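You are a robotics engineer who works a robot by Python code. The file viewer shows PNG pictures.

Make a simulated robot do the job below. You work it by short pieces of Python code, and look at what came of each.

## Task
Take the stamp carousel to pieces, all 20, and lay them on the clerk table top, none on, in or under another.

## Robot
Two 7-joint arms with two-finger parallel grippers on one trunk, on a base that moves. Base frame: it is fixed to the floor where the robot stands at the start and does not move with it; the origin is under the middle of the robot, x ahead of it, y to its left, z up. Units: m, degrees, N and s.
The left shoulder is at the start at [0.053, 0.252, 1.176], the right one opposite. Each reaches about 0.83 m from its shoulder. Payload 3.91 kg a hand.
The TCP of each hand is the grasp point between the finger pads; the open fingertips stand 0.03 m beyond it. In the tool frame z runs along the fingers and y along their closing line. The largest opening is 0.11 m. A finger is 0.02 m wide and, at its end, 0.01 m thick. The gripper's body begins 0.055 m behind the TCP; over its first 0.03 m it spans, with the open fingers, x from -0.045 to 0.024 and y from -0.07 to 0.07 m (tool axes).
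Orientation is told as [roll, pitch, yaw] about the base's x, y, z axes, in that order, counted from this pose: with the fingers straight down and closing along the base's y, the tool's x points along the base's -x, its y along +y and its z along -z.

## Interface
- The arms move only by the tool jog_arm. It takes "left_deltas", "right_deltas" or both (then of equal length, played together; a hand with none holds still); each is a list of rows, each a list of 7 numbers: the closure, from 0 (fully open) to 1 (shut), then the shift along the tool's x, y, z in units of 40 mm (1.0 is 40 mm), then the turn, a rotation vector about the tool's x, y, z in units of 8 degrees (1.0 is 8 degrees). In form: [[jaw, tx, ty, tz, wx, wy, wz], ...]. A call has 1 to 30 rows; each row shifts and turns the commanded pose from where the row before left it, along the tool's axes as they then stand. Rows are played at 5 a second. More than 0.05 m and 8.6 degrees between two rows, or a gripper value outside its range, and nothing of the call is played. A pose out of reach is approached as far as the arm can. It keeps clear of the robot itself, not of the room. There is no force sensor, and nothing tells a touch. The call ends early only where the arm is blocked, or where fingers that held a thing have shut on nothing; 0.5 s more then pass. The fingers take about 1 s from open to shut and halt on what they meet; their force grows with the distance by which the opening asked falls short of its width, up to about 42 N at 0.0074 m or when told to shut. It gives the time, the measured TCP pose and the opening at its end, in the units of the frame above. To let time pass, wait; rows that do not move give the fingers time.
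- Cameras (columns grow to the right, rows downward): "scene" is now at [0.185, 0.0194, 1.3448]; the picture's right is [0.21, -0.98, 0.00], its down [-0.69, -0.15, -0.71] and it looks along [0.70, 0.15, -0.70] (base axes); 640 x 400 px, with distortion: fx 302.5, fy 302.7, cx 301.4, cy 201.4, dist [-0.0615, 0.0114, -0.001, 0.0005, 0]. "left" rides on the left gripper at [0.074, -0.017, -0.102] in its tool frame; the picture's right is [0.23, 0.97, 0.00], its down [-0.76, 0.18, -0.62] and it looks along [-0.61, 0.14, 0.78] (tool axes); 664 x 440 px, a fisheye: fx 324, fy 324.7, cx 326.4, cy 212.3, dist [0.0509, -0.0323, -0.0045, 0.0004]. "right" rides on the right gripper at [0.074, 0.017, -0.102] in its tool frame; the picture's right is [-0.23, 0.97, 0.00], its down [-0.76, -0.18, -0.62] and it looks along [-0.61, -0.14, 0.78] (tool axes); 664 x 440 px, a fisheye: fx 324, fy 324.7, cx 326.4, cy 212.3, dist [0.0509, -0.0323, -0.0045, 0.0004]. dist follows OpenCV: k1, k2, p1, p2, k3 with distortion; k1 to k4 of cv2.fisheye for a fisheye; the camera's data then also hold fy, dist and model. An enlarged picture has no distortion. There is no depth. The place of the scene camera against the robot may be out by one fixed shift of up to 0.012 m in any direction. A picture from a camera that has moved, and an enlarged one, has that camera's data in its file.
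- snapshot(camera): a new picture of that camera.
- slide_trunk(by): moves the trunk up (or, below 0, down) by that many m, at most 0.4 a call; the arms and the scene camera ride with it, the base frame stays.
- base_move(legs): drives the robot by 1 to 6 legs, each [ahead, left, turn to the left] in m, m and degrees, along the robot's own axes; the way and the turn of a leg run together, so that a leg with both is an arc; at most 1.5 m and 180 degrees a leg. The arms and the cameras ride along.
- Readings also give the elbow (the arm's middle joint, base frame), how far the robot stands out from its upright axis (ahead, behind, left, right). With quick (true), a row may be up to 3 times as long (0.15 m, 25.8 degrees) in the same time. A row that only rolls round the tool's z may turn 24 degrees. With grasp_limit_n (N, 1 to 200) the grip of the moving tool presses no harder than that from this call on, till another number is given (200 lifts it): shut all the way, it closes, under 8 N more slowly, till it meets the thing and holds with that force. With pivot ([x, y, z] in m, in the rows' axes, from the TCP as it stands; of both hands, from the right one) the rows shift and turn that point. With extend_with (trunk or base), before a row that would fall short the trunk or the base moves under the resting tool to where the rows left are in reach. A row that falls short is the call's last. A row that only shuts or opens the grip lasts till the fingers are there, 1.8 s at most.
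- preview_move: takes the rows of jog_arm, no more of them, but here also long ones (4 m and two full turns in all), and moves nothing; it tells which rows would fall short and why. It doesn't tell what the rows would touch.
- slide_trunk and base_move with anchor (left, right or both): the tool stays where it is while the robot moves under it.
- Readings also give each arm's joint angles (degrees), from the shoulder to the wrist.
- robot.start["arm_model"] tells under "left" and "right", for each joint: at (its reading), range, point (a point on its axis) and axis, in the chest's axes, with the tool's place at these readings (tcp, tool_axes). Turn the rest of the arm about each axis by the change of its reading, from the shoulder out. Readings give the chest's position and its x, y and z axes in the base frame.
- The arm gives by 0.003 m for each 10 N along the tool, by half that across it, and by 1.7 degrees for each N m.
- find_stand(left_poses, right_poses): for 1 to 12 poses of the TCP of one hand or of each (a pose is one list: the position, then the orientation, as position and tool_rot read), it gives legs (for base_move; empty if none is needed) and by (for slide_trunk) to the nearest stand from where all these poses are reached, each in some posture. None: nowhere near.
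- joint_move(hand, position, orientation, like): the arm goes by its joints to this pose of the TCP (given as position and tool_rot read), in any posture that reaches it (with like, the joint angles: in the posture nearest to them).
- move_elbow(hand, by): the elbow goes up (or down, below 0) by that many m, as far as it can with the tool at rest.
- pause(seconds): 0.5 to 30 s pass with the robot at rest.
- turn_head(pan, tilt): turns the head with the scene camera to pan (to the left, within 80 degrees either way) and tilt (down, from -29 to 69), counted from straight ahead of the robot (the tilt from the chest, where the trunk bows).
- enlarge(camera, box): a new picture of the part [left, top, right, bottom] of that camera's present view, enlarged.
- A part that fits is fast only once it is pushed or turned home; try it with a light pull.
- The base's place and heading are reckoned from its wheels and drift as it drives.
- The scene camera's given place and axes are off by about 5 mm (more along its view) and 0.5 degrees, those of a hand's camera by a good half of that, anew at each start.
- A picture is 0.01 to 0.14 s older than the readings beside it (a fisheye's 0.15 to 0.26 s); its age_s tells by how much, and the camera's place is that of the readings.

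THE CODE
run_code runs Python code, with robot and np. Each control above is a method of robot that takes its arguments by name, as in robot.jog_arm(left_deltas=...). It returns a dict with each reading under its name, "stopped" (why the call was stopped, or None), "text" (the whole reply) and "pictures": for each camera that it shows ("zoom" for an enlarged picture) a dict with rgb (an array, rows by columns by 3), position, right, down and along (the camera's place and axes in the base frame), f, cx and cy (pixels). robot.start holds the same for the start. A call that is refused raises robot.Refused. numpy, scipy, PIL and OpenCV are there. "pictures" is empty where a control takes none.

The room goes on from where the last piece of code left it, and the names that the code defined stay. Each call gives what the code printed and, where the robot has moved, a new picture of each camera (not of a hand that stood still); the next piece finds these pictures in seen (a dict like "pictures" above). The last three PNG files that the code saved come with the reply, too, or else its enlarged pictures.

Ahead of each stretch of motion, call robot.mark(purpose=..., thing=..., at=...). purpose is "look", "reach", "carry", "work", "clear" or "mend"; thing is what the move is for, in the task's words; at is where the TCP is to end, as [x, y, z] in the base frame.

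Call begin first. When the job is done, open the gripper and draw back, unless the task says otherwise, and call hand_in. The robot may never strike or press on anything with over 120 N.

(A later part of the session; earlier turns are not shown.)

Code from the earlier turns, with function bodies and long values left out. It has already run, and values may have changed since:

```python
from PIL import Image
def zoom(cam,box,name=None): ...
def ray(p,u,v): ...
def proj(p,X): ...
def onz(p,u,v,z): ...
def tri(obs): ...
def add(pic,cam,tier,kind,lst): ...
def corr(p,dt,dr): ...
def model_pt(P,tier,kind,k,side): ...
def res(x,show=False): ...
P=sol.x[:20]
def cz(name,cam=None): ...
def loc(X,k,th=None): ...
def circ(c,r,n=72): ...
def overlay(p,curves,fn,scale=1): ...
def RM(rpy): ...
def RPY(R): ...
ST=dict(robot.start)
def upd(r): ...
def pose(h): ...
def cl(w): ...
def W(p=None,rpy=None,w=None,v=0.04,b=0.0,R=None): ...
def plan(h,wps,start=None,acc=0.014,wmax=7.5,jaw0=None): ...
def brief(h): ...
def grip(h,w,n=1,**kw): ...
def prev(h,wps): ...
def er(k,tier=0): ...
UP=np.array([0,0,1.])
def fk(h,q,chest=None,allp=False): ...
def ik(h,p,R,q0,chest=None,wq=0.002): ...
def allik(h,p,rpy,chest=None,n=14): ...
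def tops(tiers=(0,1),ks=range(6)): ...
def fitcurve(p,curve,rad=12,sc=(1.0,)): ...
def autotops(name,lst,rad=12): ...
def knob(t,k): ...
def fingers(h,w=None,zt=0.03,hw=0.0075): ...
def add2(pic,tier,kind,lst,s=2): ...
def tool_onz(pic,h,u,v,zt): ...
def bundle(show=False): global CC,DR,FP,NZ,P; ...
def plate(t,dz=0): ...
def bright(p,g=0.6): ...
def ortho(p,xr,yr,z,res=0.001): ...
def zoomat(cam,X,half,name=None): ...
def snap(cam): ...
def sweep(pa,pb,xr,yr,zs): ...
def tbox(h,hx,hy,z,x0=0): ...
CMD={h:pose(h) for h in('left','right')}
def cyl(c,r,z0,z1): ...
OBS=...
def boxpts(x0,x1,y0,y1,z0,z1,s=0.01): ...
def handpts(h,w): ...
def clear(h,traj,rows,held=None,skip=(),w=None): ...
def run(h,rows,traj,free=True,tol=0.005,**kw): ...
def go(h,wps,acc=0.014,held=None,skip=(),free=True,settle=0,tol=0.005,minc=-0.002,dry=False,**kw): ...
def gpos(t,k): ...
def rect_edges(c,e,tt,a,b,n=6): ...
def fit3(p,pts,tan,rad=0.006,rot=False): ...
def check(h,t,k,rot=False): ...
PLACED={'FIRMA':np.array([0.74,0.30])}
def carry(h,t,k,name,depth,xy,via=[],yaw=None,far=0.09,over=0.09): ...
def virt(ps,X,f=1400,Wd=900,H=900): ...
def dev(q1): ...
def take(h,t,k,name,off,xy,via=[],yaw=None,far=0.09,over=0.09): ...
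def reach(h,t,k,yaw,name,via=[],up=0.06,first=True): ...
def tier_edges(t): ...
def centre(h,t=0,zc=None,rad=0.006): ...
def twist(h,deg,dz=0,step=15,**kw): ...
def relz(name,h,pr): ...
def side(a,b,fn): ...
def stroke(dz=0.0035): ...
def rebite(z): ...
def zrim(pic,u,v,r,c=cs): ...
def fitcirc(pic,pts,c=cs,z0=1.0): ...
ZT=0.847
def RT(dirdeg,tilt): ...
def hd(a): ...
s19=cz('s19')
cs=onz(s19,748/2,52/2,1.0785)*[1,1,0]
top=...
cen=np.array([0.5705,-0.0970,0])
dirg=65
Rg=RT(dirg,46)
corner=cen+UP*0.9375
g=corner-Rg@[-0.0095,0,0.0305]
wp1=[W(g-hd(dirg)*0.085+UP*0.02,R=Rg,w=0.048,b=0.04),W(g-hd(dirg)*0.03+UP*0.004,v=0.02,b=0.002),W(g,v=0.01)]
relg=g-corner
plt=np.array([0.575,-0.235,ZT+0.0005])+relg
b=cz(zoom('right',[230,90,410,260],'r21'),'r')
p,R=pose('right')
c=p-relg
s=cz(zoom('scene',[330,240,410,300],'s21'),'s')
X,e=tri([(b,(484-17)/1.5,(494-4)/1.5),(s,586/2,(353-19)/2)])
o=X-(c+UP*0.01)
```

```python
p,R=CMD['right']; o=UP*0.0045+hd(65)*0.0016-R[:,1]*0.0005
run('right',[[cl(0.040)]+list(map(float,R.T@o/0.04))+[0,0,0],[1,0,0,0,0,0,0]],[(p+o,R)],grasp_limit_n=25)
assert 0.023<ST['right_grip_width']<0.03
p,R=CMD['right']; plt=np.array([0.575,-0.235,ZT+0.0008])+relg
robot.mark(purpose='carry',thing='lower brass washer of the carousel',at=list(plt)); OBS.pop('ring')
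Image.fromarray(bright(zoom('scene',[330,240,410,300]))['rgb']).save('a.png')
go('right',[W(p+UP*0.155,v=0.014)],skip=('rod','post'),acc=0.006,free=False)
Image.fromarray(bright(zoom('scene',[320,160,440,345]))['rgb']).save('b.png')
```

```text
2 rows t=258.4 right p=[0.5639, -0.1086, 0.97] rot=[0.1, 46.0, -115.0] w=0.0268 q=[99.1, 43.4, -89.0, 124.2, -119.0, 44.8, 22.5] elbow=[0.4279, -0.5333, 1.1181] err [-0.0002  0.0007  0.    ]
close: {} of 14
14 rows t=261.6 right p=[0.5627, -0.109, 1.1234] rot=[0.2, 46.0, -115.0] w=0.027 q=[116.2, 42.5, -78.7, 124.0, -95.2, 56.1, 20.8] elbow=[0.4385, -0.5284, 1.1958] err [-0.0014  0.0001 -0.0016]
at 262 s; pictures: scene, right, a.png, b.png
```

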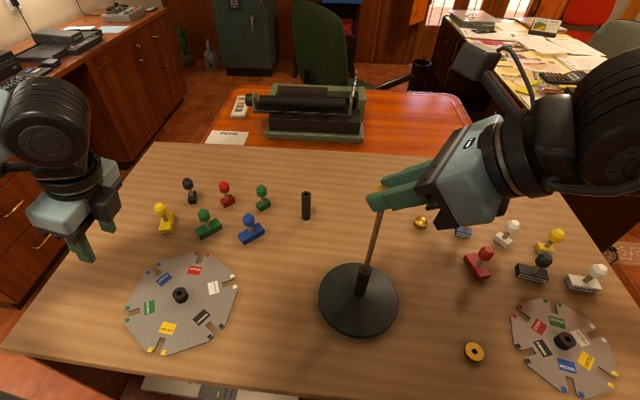

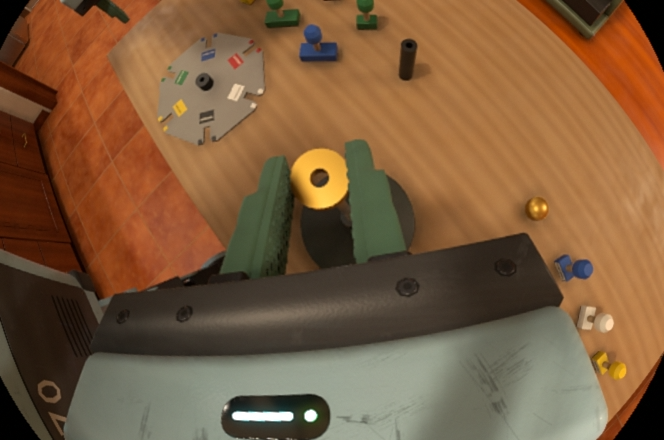

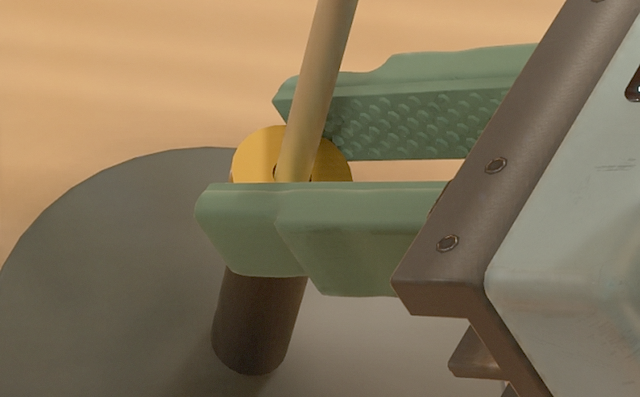

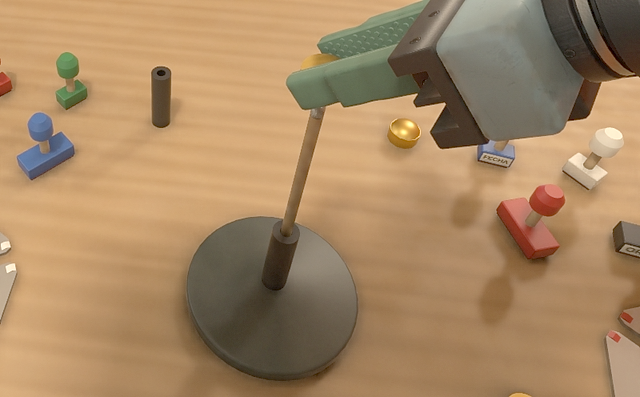

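```python
p,R=CMD['right']; held=(circ([0,0,0.002],0.014,12)-relg)@Rg
go('right',[W(np.r_[plt[:2],p[2]+0.005],b=0.08),W(plt+UP*0.012,v=0.03,b=0.002),W(plt,v=0.005)],held=held,free=False,settle=1)
zoomat('scene',plt-relg,(50,35)); zoom('right',[230,90,410,260])
```

```text
close: {('hand', 'table'): (0.0001, 15), ('held', 'table'): (0.0028, 15)} of 16
17 rows t=265.2 right p=[0.569, -0.2476, 0.8782] rot=[0.2, 46.5, -115.0] w=0.027 q=[86.9, 63.2, -90.7, 118.3, -101.4, 29.2, -14.2] elbow=[0.3319, -0.6068, 1.0997] err [0.0005 0.0013 0.0024]
at 265 s; pictures: scene, right, 450_zoom.png, 451_zoom.png
```

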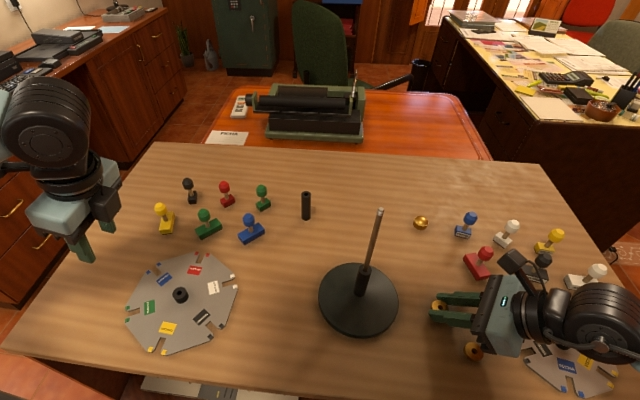

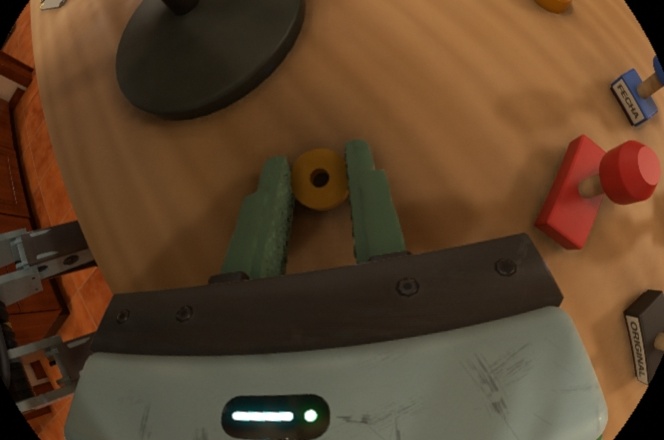

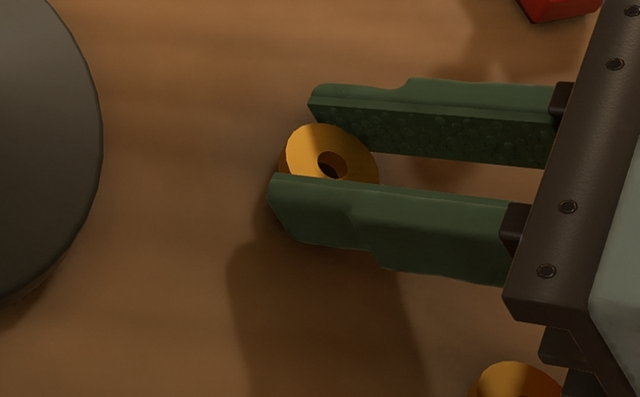

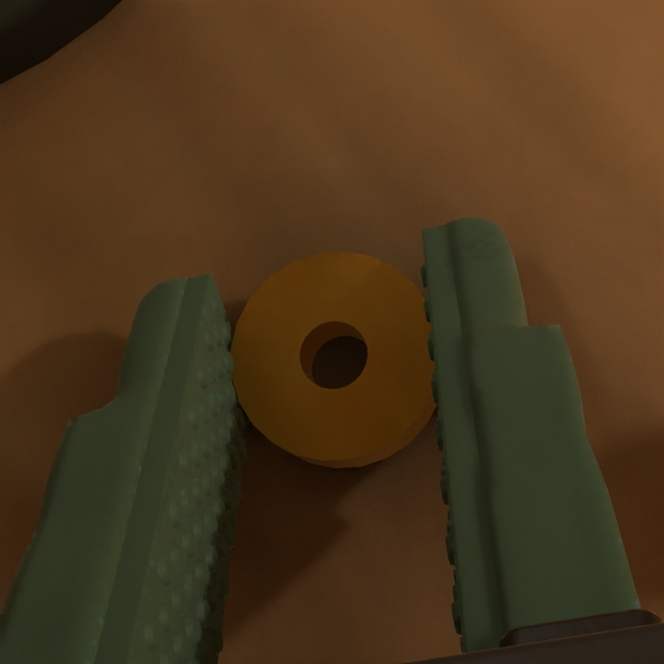

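```python
p,R=CMD['right']
robot.mark(purpose='clear',thing='lower brass washer of the carousel',at=list(p+UP*0.05))
run('right',[[1]+list(map(float,R.T@UP*0.002/0.04))+[0,0,0],[cl(0.046),0,0,0,0,0,0]],[(p+UP*0.002,R)],free=False)
OBS['washer2']=cyl([0.575,-0.235],0.014,ZT,ZT+0.008); PLACED['washer2']=np.array([0.575,-0.235])
cen=np.array([0.5706,-0.0956,0]); Rg=RT(65,50); corner=cen+UP*0.923; g=corner-Rg@[-0.0095,0,0.0305]; relg=g-corner
print('rod top in tool',Rg.T@(cen+UP*1.081-g))
p,R=CMD['right']; OBS['post']=cyl(cen,0.0102,ZT,0.943); OBS['base']=cyl(cen,0.072,ZT,0.872)
robot.mark(purpose='reach',thing='lower sleeve of the carousel',at=list(g))
go('right',[W(p+UP*0.06,v=0.03,b=0.035),W(g-hd(65)*0.06+UP*0.002,R=Rg,b=0.025),W(g-hd(65)*0.025,v=0.02,b=0.002),W(g,v=0.01)],settle=1)
b=cz(zoom('right',[230,90,410,260],'r22'),'r'); p,R=pose('right'); c=p-relg
overlay(bright(b),fingers('right',w=ST['right_grip_width']+0.0014,hw=0.0095)+[circ(c+UP*0.02,0.01)],'a.png',1.5)
s=cz(zoom('scene',[330,245,410,305],'s22'),'s'); overlay(bright(s),fingers('right',w=ST['right_grip_width']+0.0014,hw=0.0095)+[circ(c+UP*0.02,0.01)],'b.png',2)
```

```text
2 rows t=266.2 right p=[0.5679, -0.2478, 0.8787] rot=[0.1, 46.3, -115.0] w=0.0462 q=[86.9, 63.3, -90.6, 118.4, -101.3, 29.5, -14.2] elbow=[0.3315, -0.6069, 1.098] err [-0.0006  0.0011  0.0009]
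rod top in tool [ 0.1115 -0.     -0.0711]
close: {('hand', 'post'): (0.0128, 9), ('hand', 'rod'): (0.0088, 10), ('hand', 'washer2'): (0.009, 0), ('hand', 'table'): (0.0081, 0)} of 11
12 rows t=268.8 right p=[0.5622, -0.1104, 0.9486] rot=[0.2, 50.0, -114.8] w=0.0458 q=[90.2, 44.7, -84.6, 124.0, -124.5, 41.9, 20.2] elbow=[0.4081, -0.5369, 1.0796] err [-0.0011  0.0008 -0.0013]
at 269 s; pictures: scene, right, a.png, b.png
```

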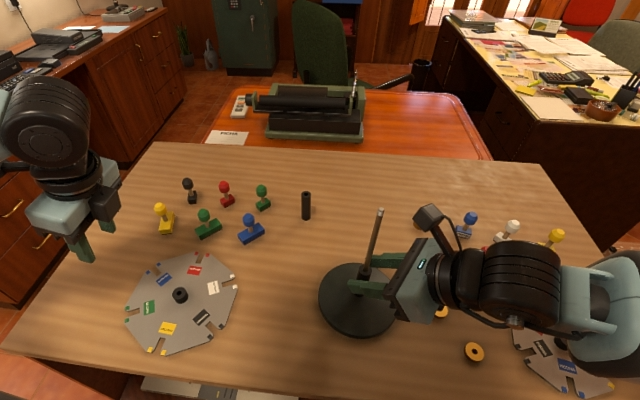

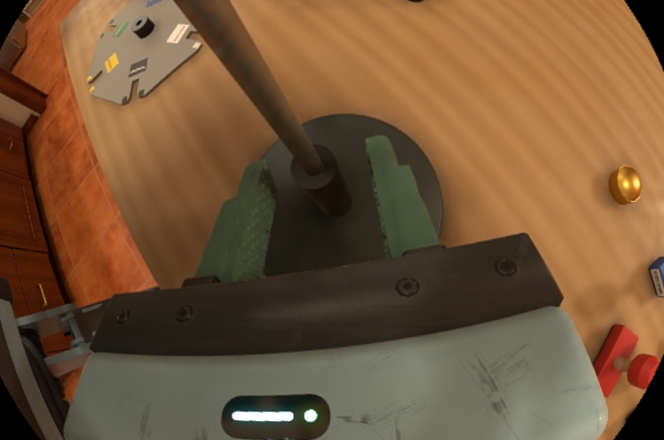

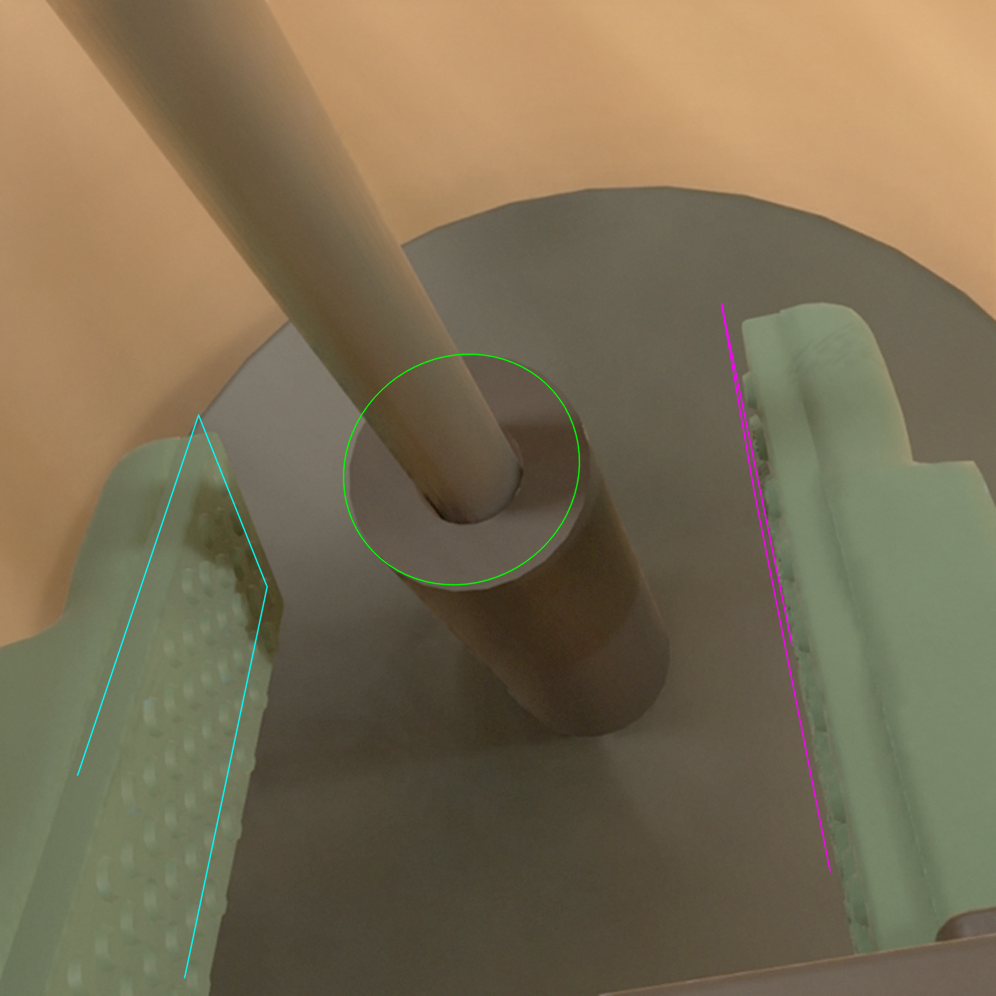

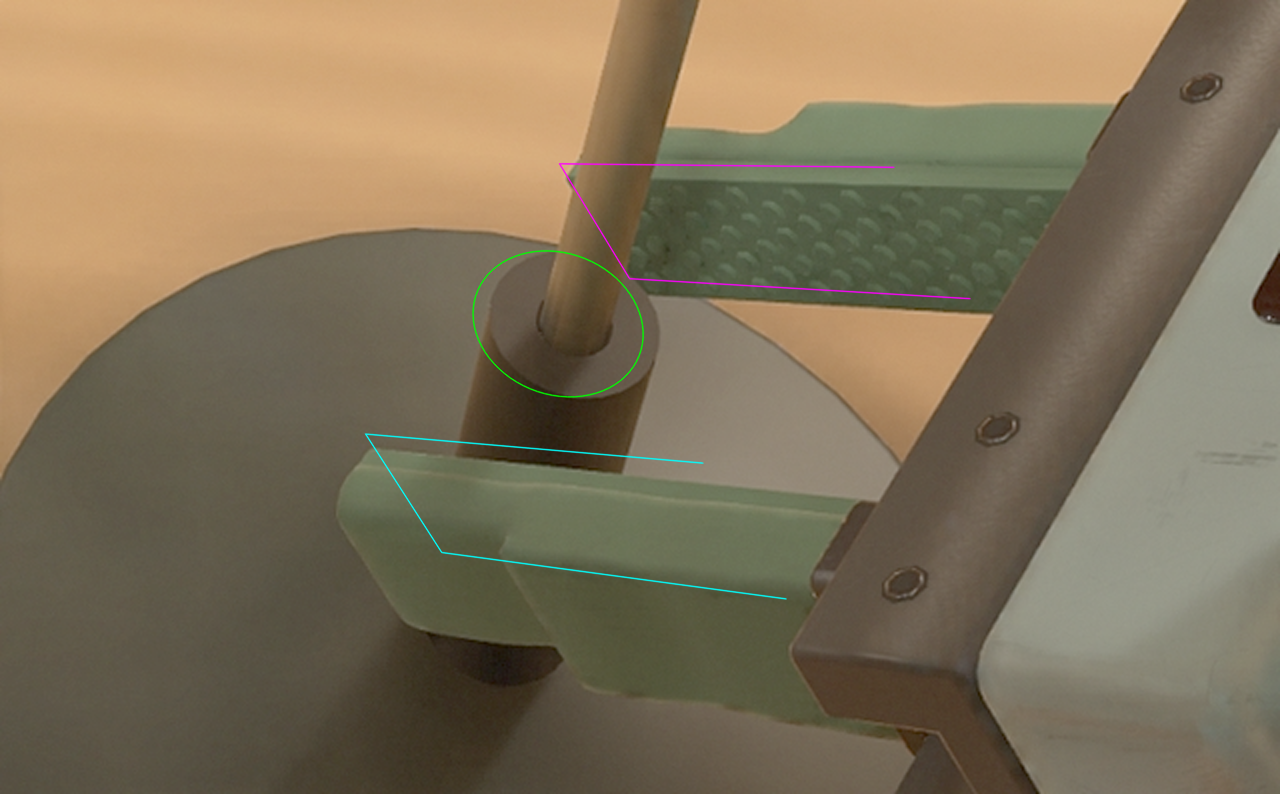

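```python
X,e=tri([(b,(468-18)/1.5,(473-18)/1.5),(s,(574-8)/2,(325-16)/2)]); o=X-(c+UP*0.02); print(e,o); stop=0.02+o[2]
p,R=CMD['right']; o=np.r_[o[:2],0]
run('right',[[cl(0.036)]+list(map(float,R.T@o/0.04))+[0,0,0],[1,0,0,0,0,0,0]],[(p+o,R)],grasp_limit_n=20)
assert 0.016<ST['right_grip_width']<0.022
p,R=CMD['right']; pg=p.copy(); plt=np.array([0.745,-0.09,ZT+0.0695-stop])+relg
robot.mark(purpose='carry',thing='lower sleeve of the carousel',at=list(plt))
go('right',[W(p+UP*0.025,v=0.01)],skip=('rod','post'),acc=0.006,free=False)
Image.fromarray(bright(zoom('scene',[310,230,420,345]))['rgb']).save('b.png')
```

```text
[0.0002, 0.0002] [-0.0002 -0.0004  0.0037]
2 rows t=271.0 right p=[0.5625, -0.1125, 0.9486] rot=[0.2, 50.0, -114.9] w=0.019 q=[90.1, 45.0, -84.5, 124.1, -124.5, 41.9, 20.1] elbow=[0.4127, -0.5359, 1.0793] err [-0.0003 -0.001  -0.001 ]
close: {} of 5
5 rows t=272.3 right p=[0.5626, -0.112, 0.9716] rot=[0.2, 50.0, -114.9] w=0.0188 q=[92.6, 45.1, -82.7, 125.4, -121.1, 44.2, 20.2] elbow=[0.4148, -0.5392, 1.0879] err [-0.0002 -0.0003 -0.0028]
at 272 s; pictures: scene, right, b.png
```

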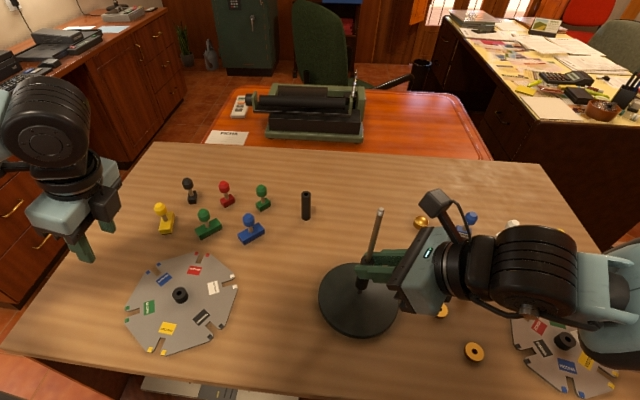

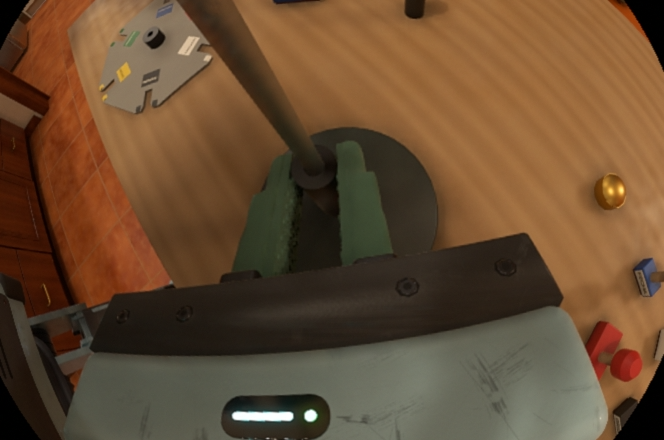

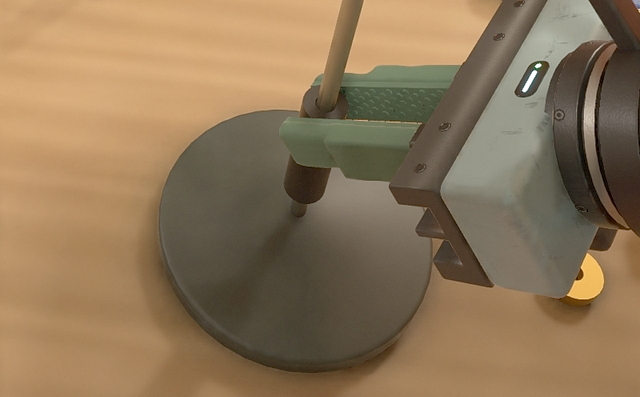

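```python
OBS.pop('post')
go('right',[W(pg+UP*0.232,v=0.016)],skip=('rod',),acc=0.006,free=False)
Image.fromarray(bright(zoom('scene',[310,130,440,345]))['rgb']).save('a.png')
assert 0.016<ST['right_grip_width']<0.022
p,R=CMD['right']; held=np.concatenate([(circ([0,0,z],0.01,10)-relg)@Rg for z in(stop-0.0695,stop-0.04)])
wp=[W(np.r_[plt[:2],p[2]+0.005],b=0.1),W(plt+UP*0.012,v=0.03,b=0.002),W(plt,v=0.005)]
go('right',wp,held=held,free=False,dry=True)
q=np.array(ST['right_joint angles'])
for pp in(plt+UP*0.1,plt):
    q,e,m,el=ik('right',pp,Rg,q); print(q.round(0),el,fk('right',q,allp=True)[2][5])
```

```text
close: {} of 16
16 rows t=275.9 right p=[0.563, -0.1124, 1.1813] rot=[0.2, 50.0, -114.9] w=0.0188 q=[116.6, 42.5, -70.0, 122.5, -90.7, 59.6, 19.6] elbow=[0.4358, -0.5281, 1.204] err [ 0.0002 -0.0007 -0.0001]
close: {('held', 'table'): (-0.0, 16)} of 17
every row is in reach -0.0
[ 99.  30. -75.  85. -90.  48. -16.] [ 0.4687 -0.4638  1.1101] [ 0.6761 -0.2375  1.1419]
[ 89.  28. -76.  80. -93.  41. -23.] [ 0.4574 -0.4545  1.0595] [ 0.6761 -0.2375  1.0419]
at 276 s; pictures: scene, right, a.png
```

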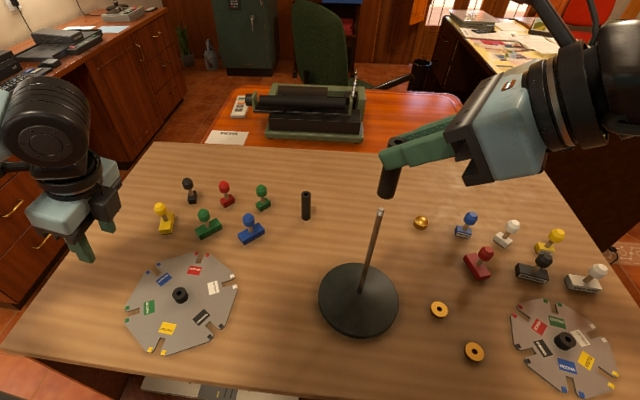

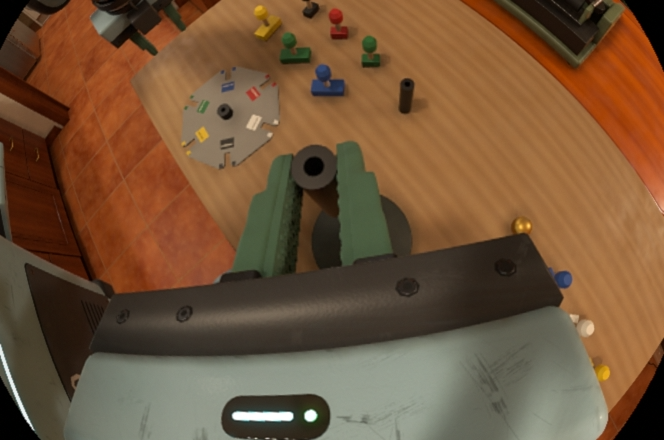

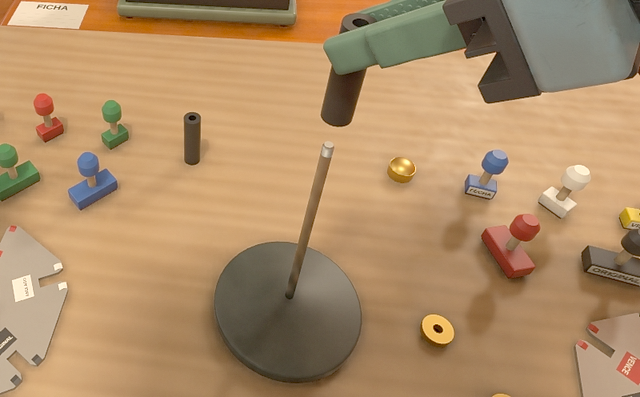

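```python
s=cz(zoom('scene',[310,130,440,345]),'s'); cs=onz(s,328,146,1.081)*[1,1,0]
zb=zrim(s,336,126,0.0101,cs); zs_=np.arange(1.1,1.22,0.0002); zt_=zs_[np.argmin([np.linalg.norm(onz(s,361,23,z)[:2]-cs[:2]) for z in zs_])]
print(zb,zt_,zt_-zb); assert abs(zt_-zb-0.0695)<0.004
go('right',wp,held=held,free=False,settle=1)
zoomat('scene',plt-relg-UP*0.02,(45,30)); zoom('right',[230,90,410,260])
```

```text
1.1091999999999702 1.1773999999999916 0.06820000000002135
close: {('held', 'table'): (-0.0, 16)} of 17
18 rows t=279.5 right p=[0.737, -0.1033, 0.9219] rot=[0.3, 50.2, -114.9] w=0.0188 q=[90.7, 28.1, -78.2, 80.5, -92.2, 39.6, -22.8] elbow=[0.4597, -0.4544, 1.0666] err [-0.0007  0.0023  0.0022]
at 280 s; pictures: scene, right, 469_zoom.png, 473_zoom.png, 474_zoom.png
```

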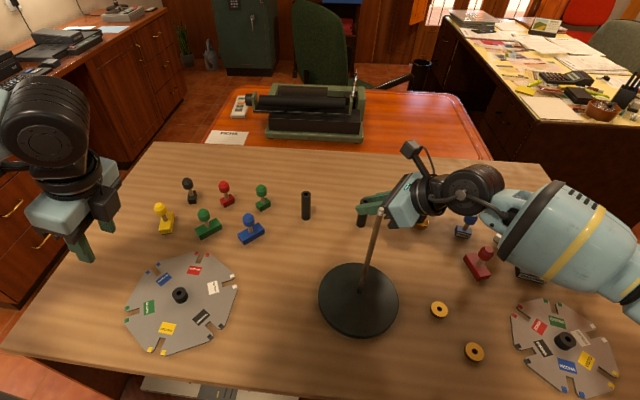

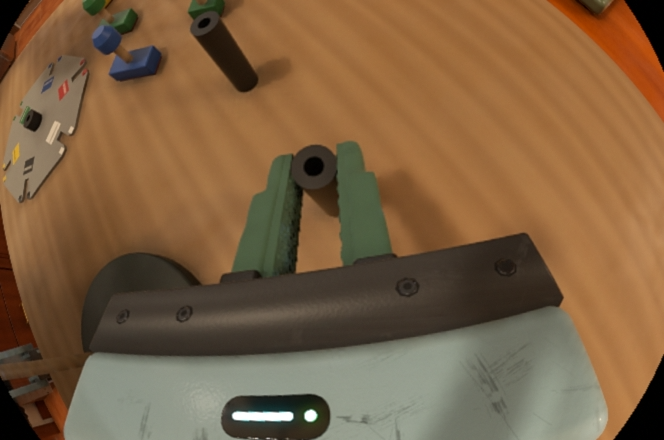

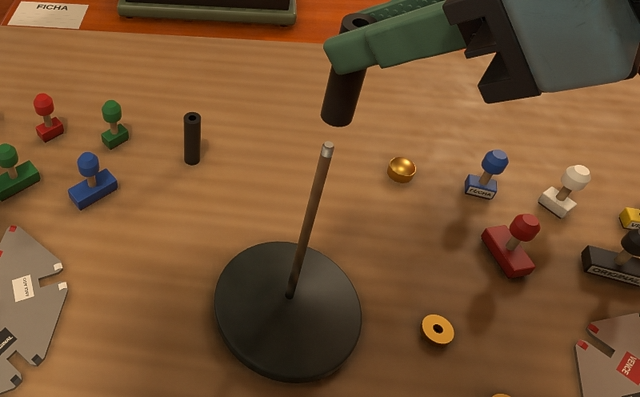

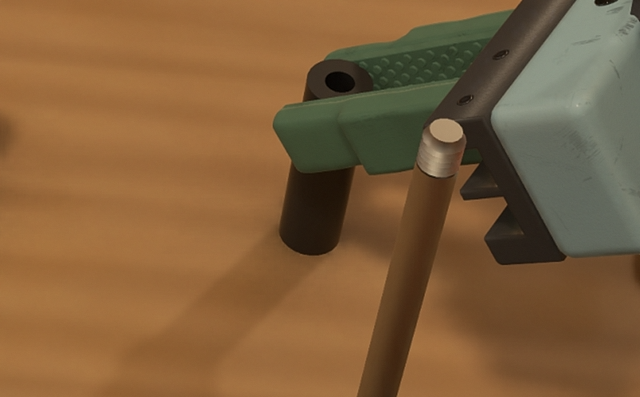

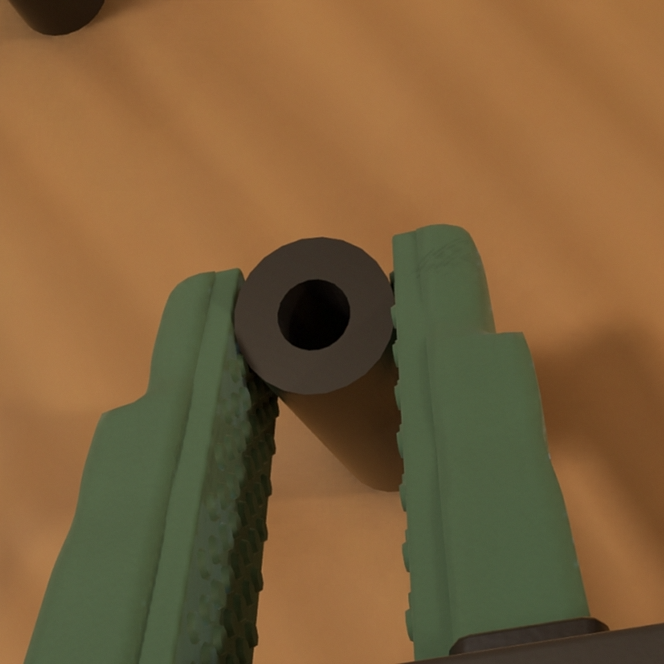

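```python
p,R=CMD['right']; q=np.array([0.66,-0.36,1.16])
robot.mark(purpose='clear',thing='lower sleeve of the carousel',at=list(q))
grip('right',0.05); OBS['sleeve2']=cyl([0.745,-0.09],0.01,ZT,ZT+0.07); PLACED['sleeve2']=np.array([0.745,-0.09])
go('right',[W(p+UP*0.06-hd(65)*0.03,v=0.02,b=0.03),W(q,R=RT(75,35),w=0.07)],settle=1)
for fn,box in(('a.png',[115,160,330,365]),('b.png',[290,170,500,370]),('c.png',[440,195,640,400])):
    Image.fromarray(zoom('scene',box)['rgb']).resize((1280,794),Image.BICUBIC).save(fn)
print(len(PLACED)+1,list(PLACED))
```

```text
grip right 0.05 [0.7379, -0.1044, 0.9198] None
close: {} of 14
15 rows t=283.5 right p=[0.6613, -0.3595, 1.1589] rot=[-0.2, 35.0, -104.9] w=0.0682 q=[112.7, 56.3, -66.0, 88.1, -67.3, 87.6, -39.1] elbow=[0.3789, -0.5827, 1.1902] err [ 0.0013  0.0005 -0.0011]
20 ['FIRMA', 'VENCE', 'PAGO', 'VISTO', 'FOLIO', 'FECHA', 'knob', 'upper', 'washer1', 'ANULADO', 'ORIGINAL', 'URGENTE', 'ARCHIVO', 'ES COPIA', 'RECIBIDO', 'sleeve1', 'lower', 'washer2', 'sleeve2']
at 284 s; pictures: scene, right, a.png, b.png, c.png
```

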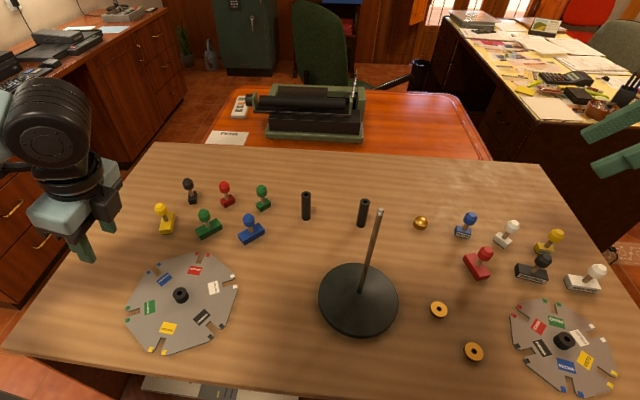

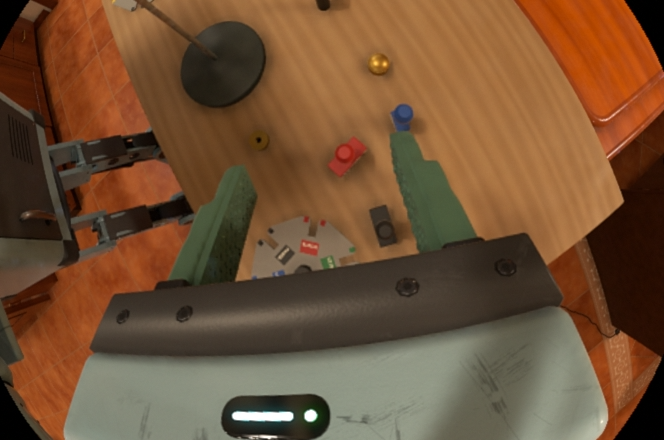

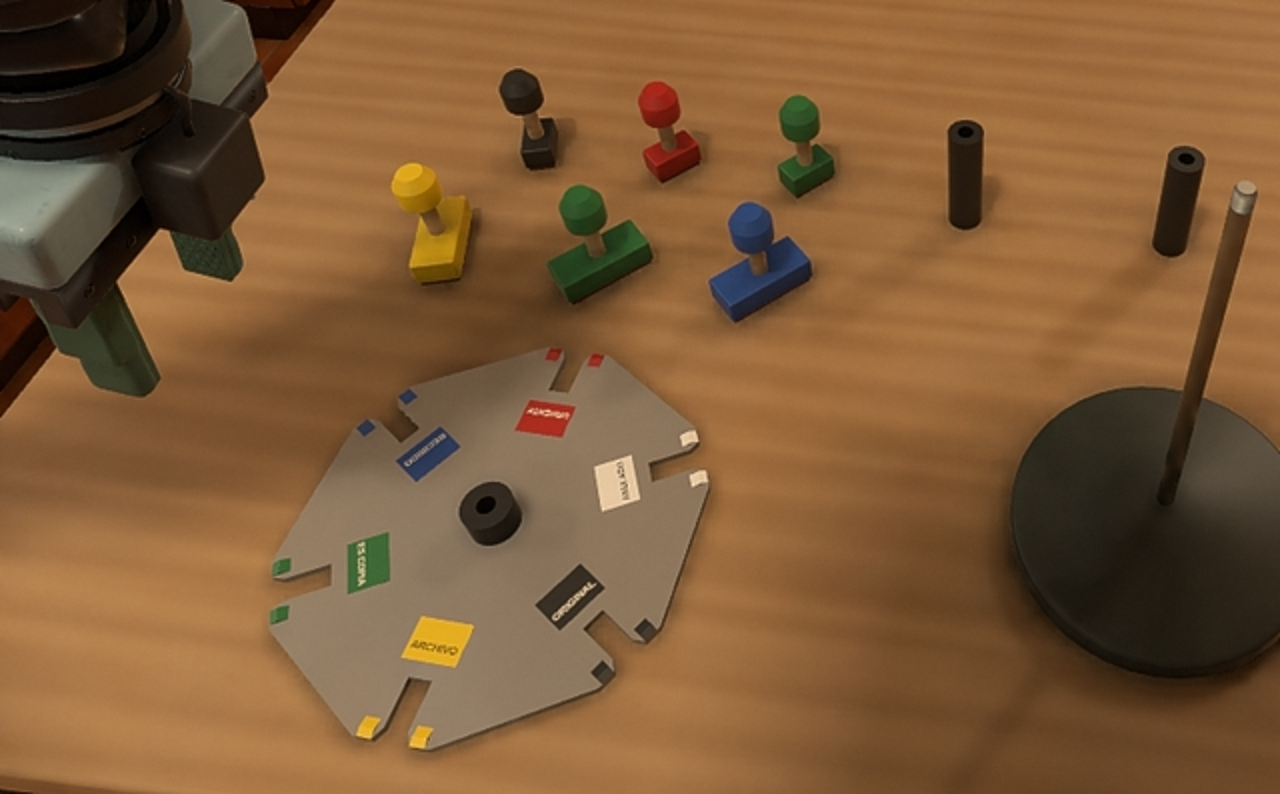

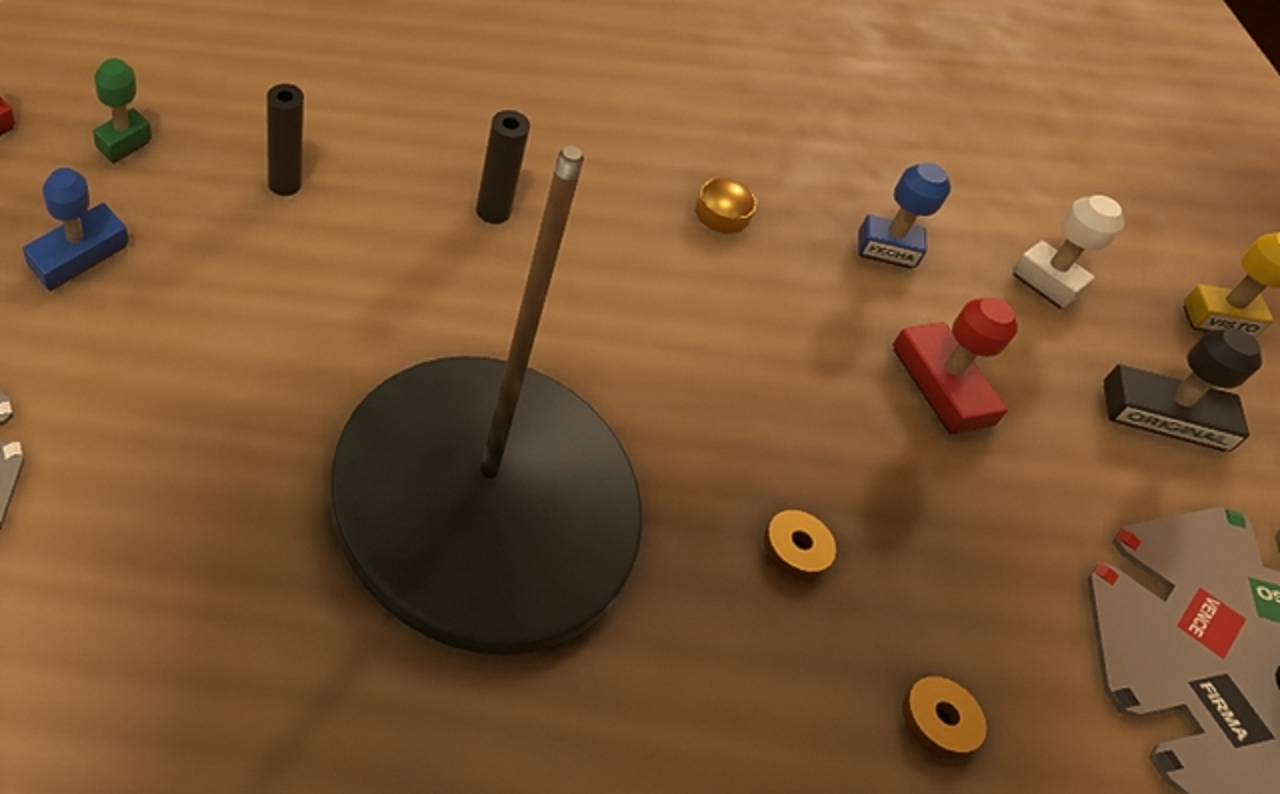

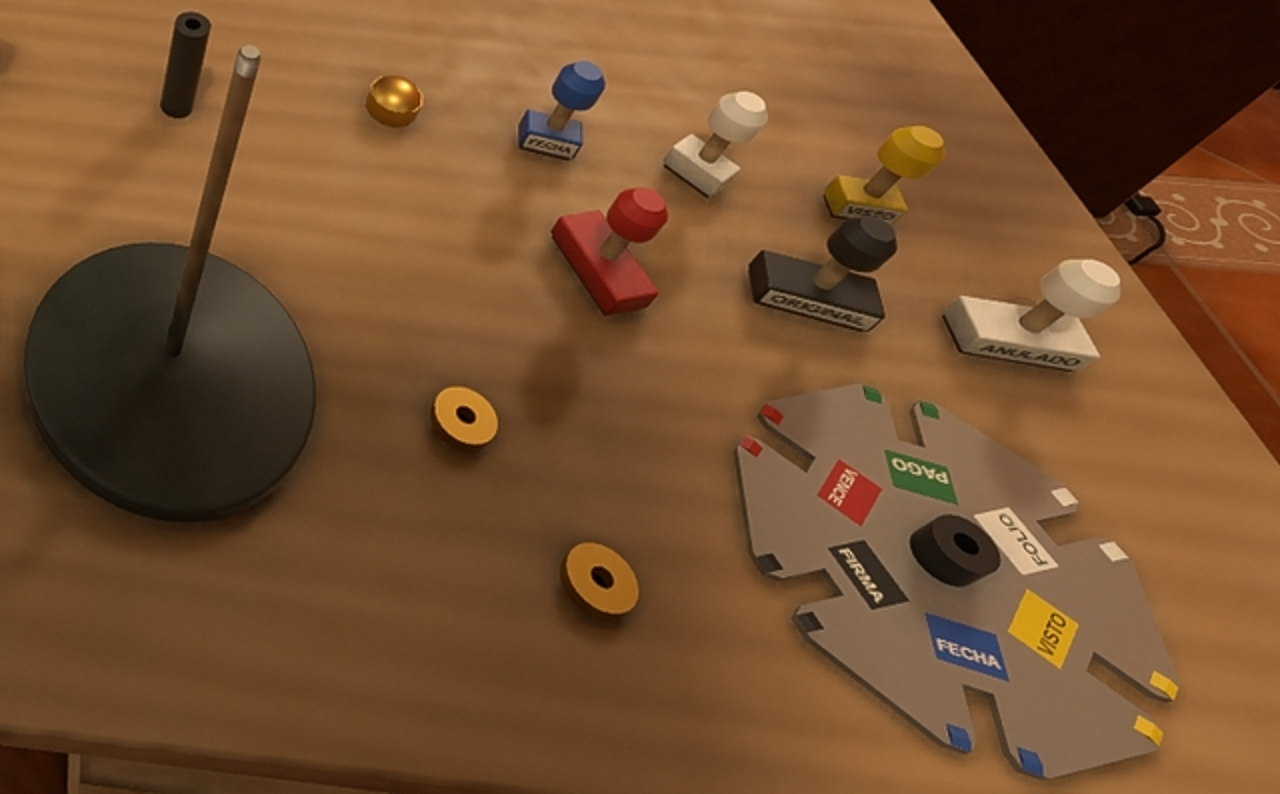

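Request:
hand_in()

```text
Handed in.
```

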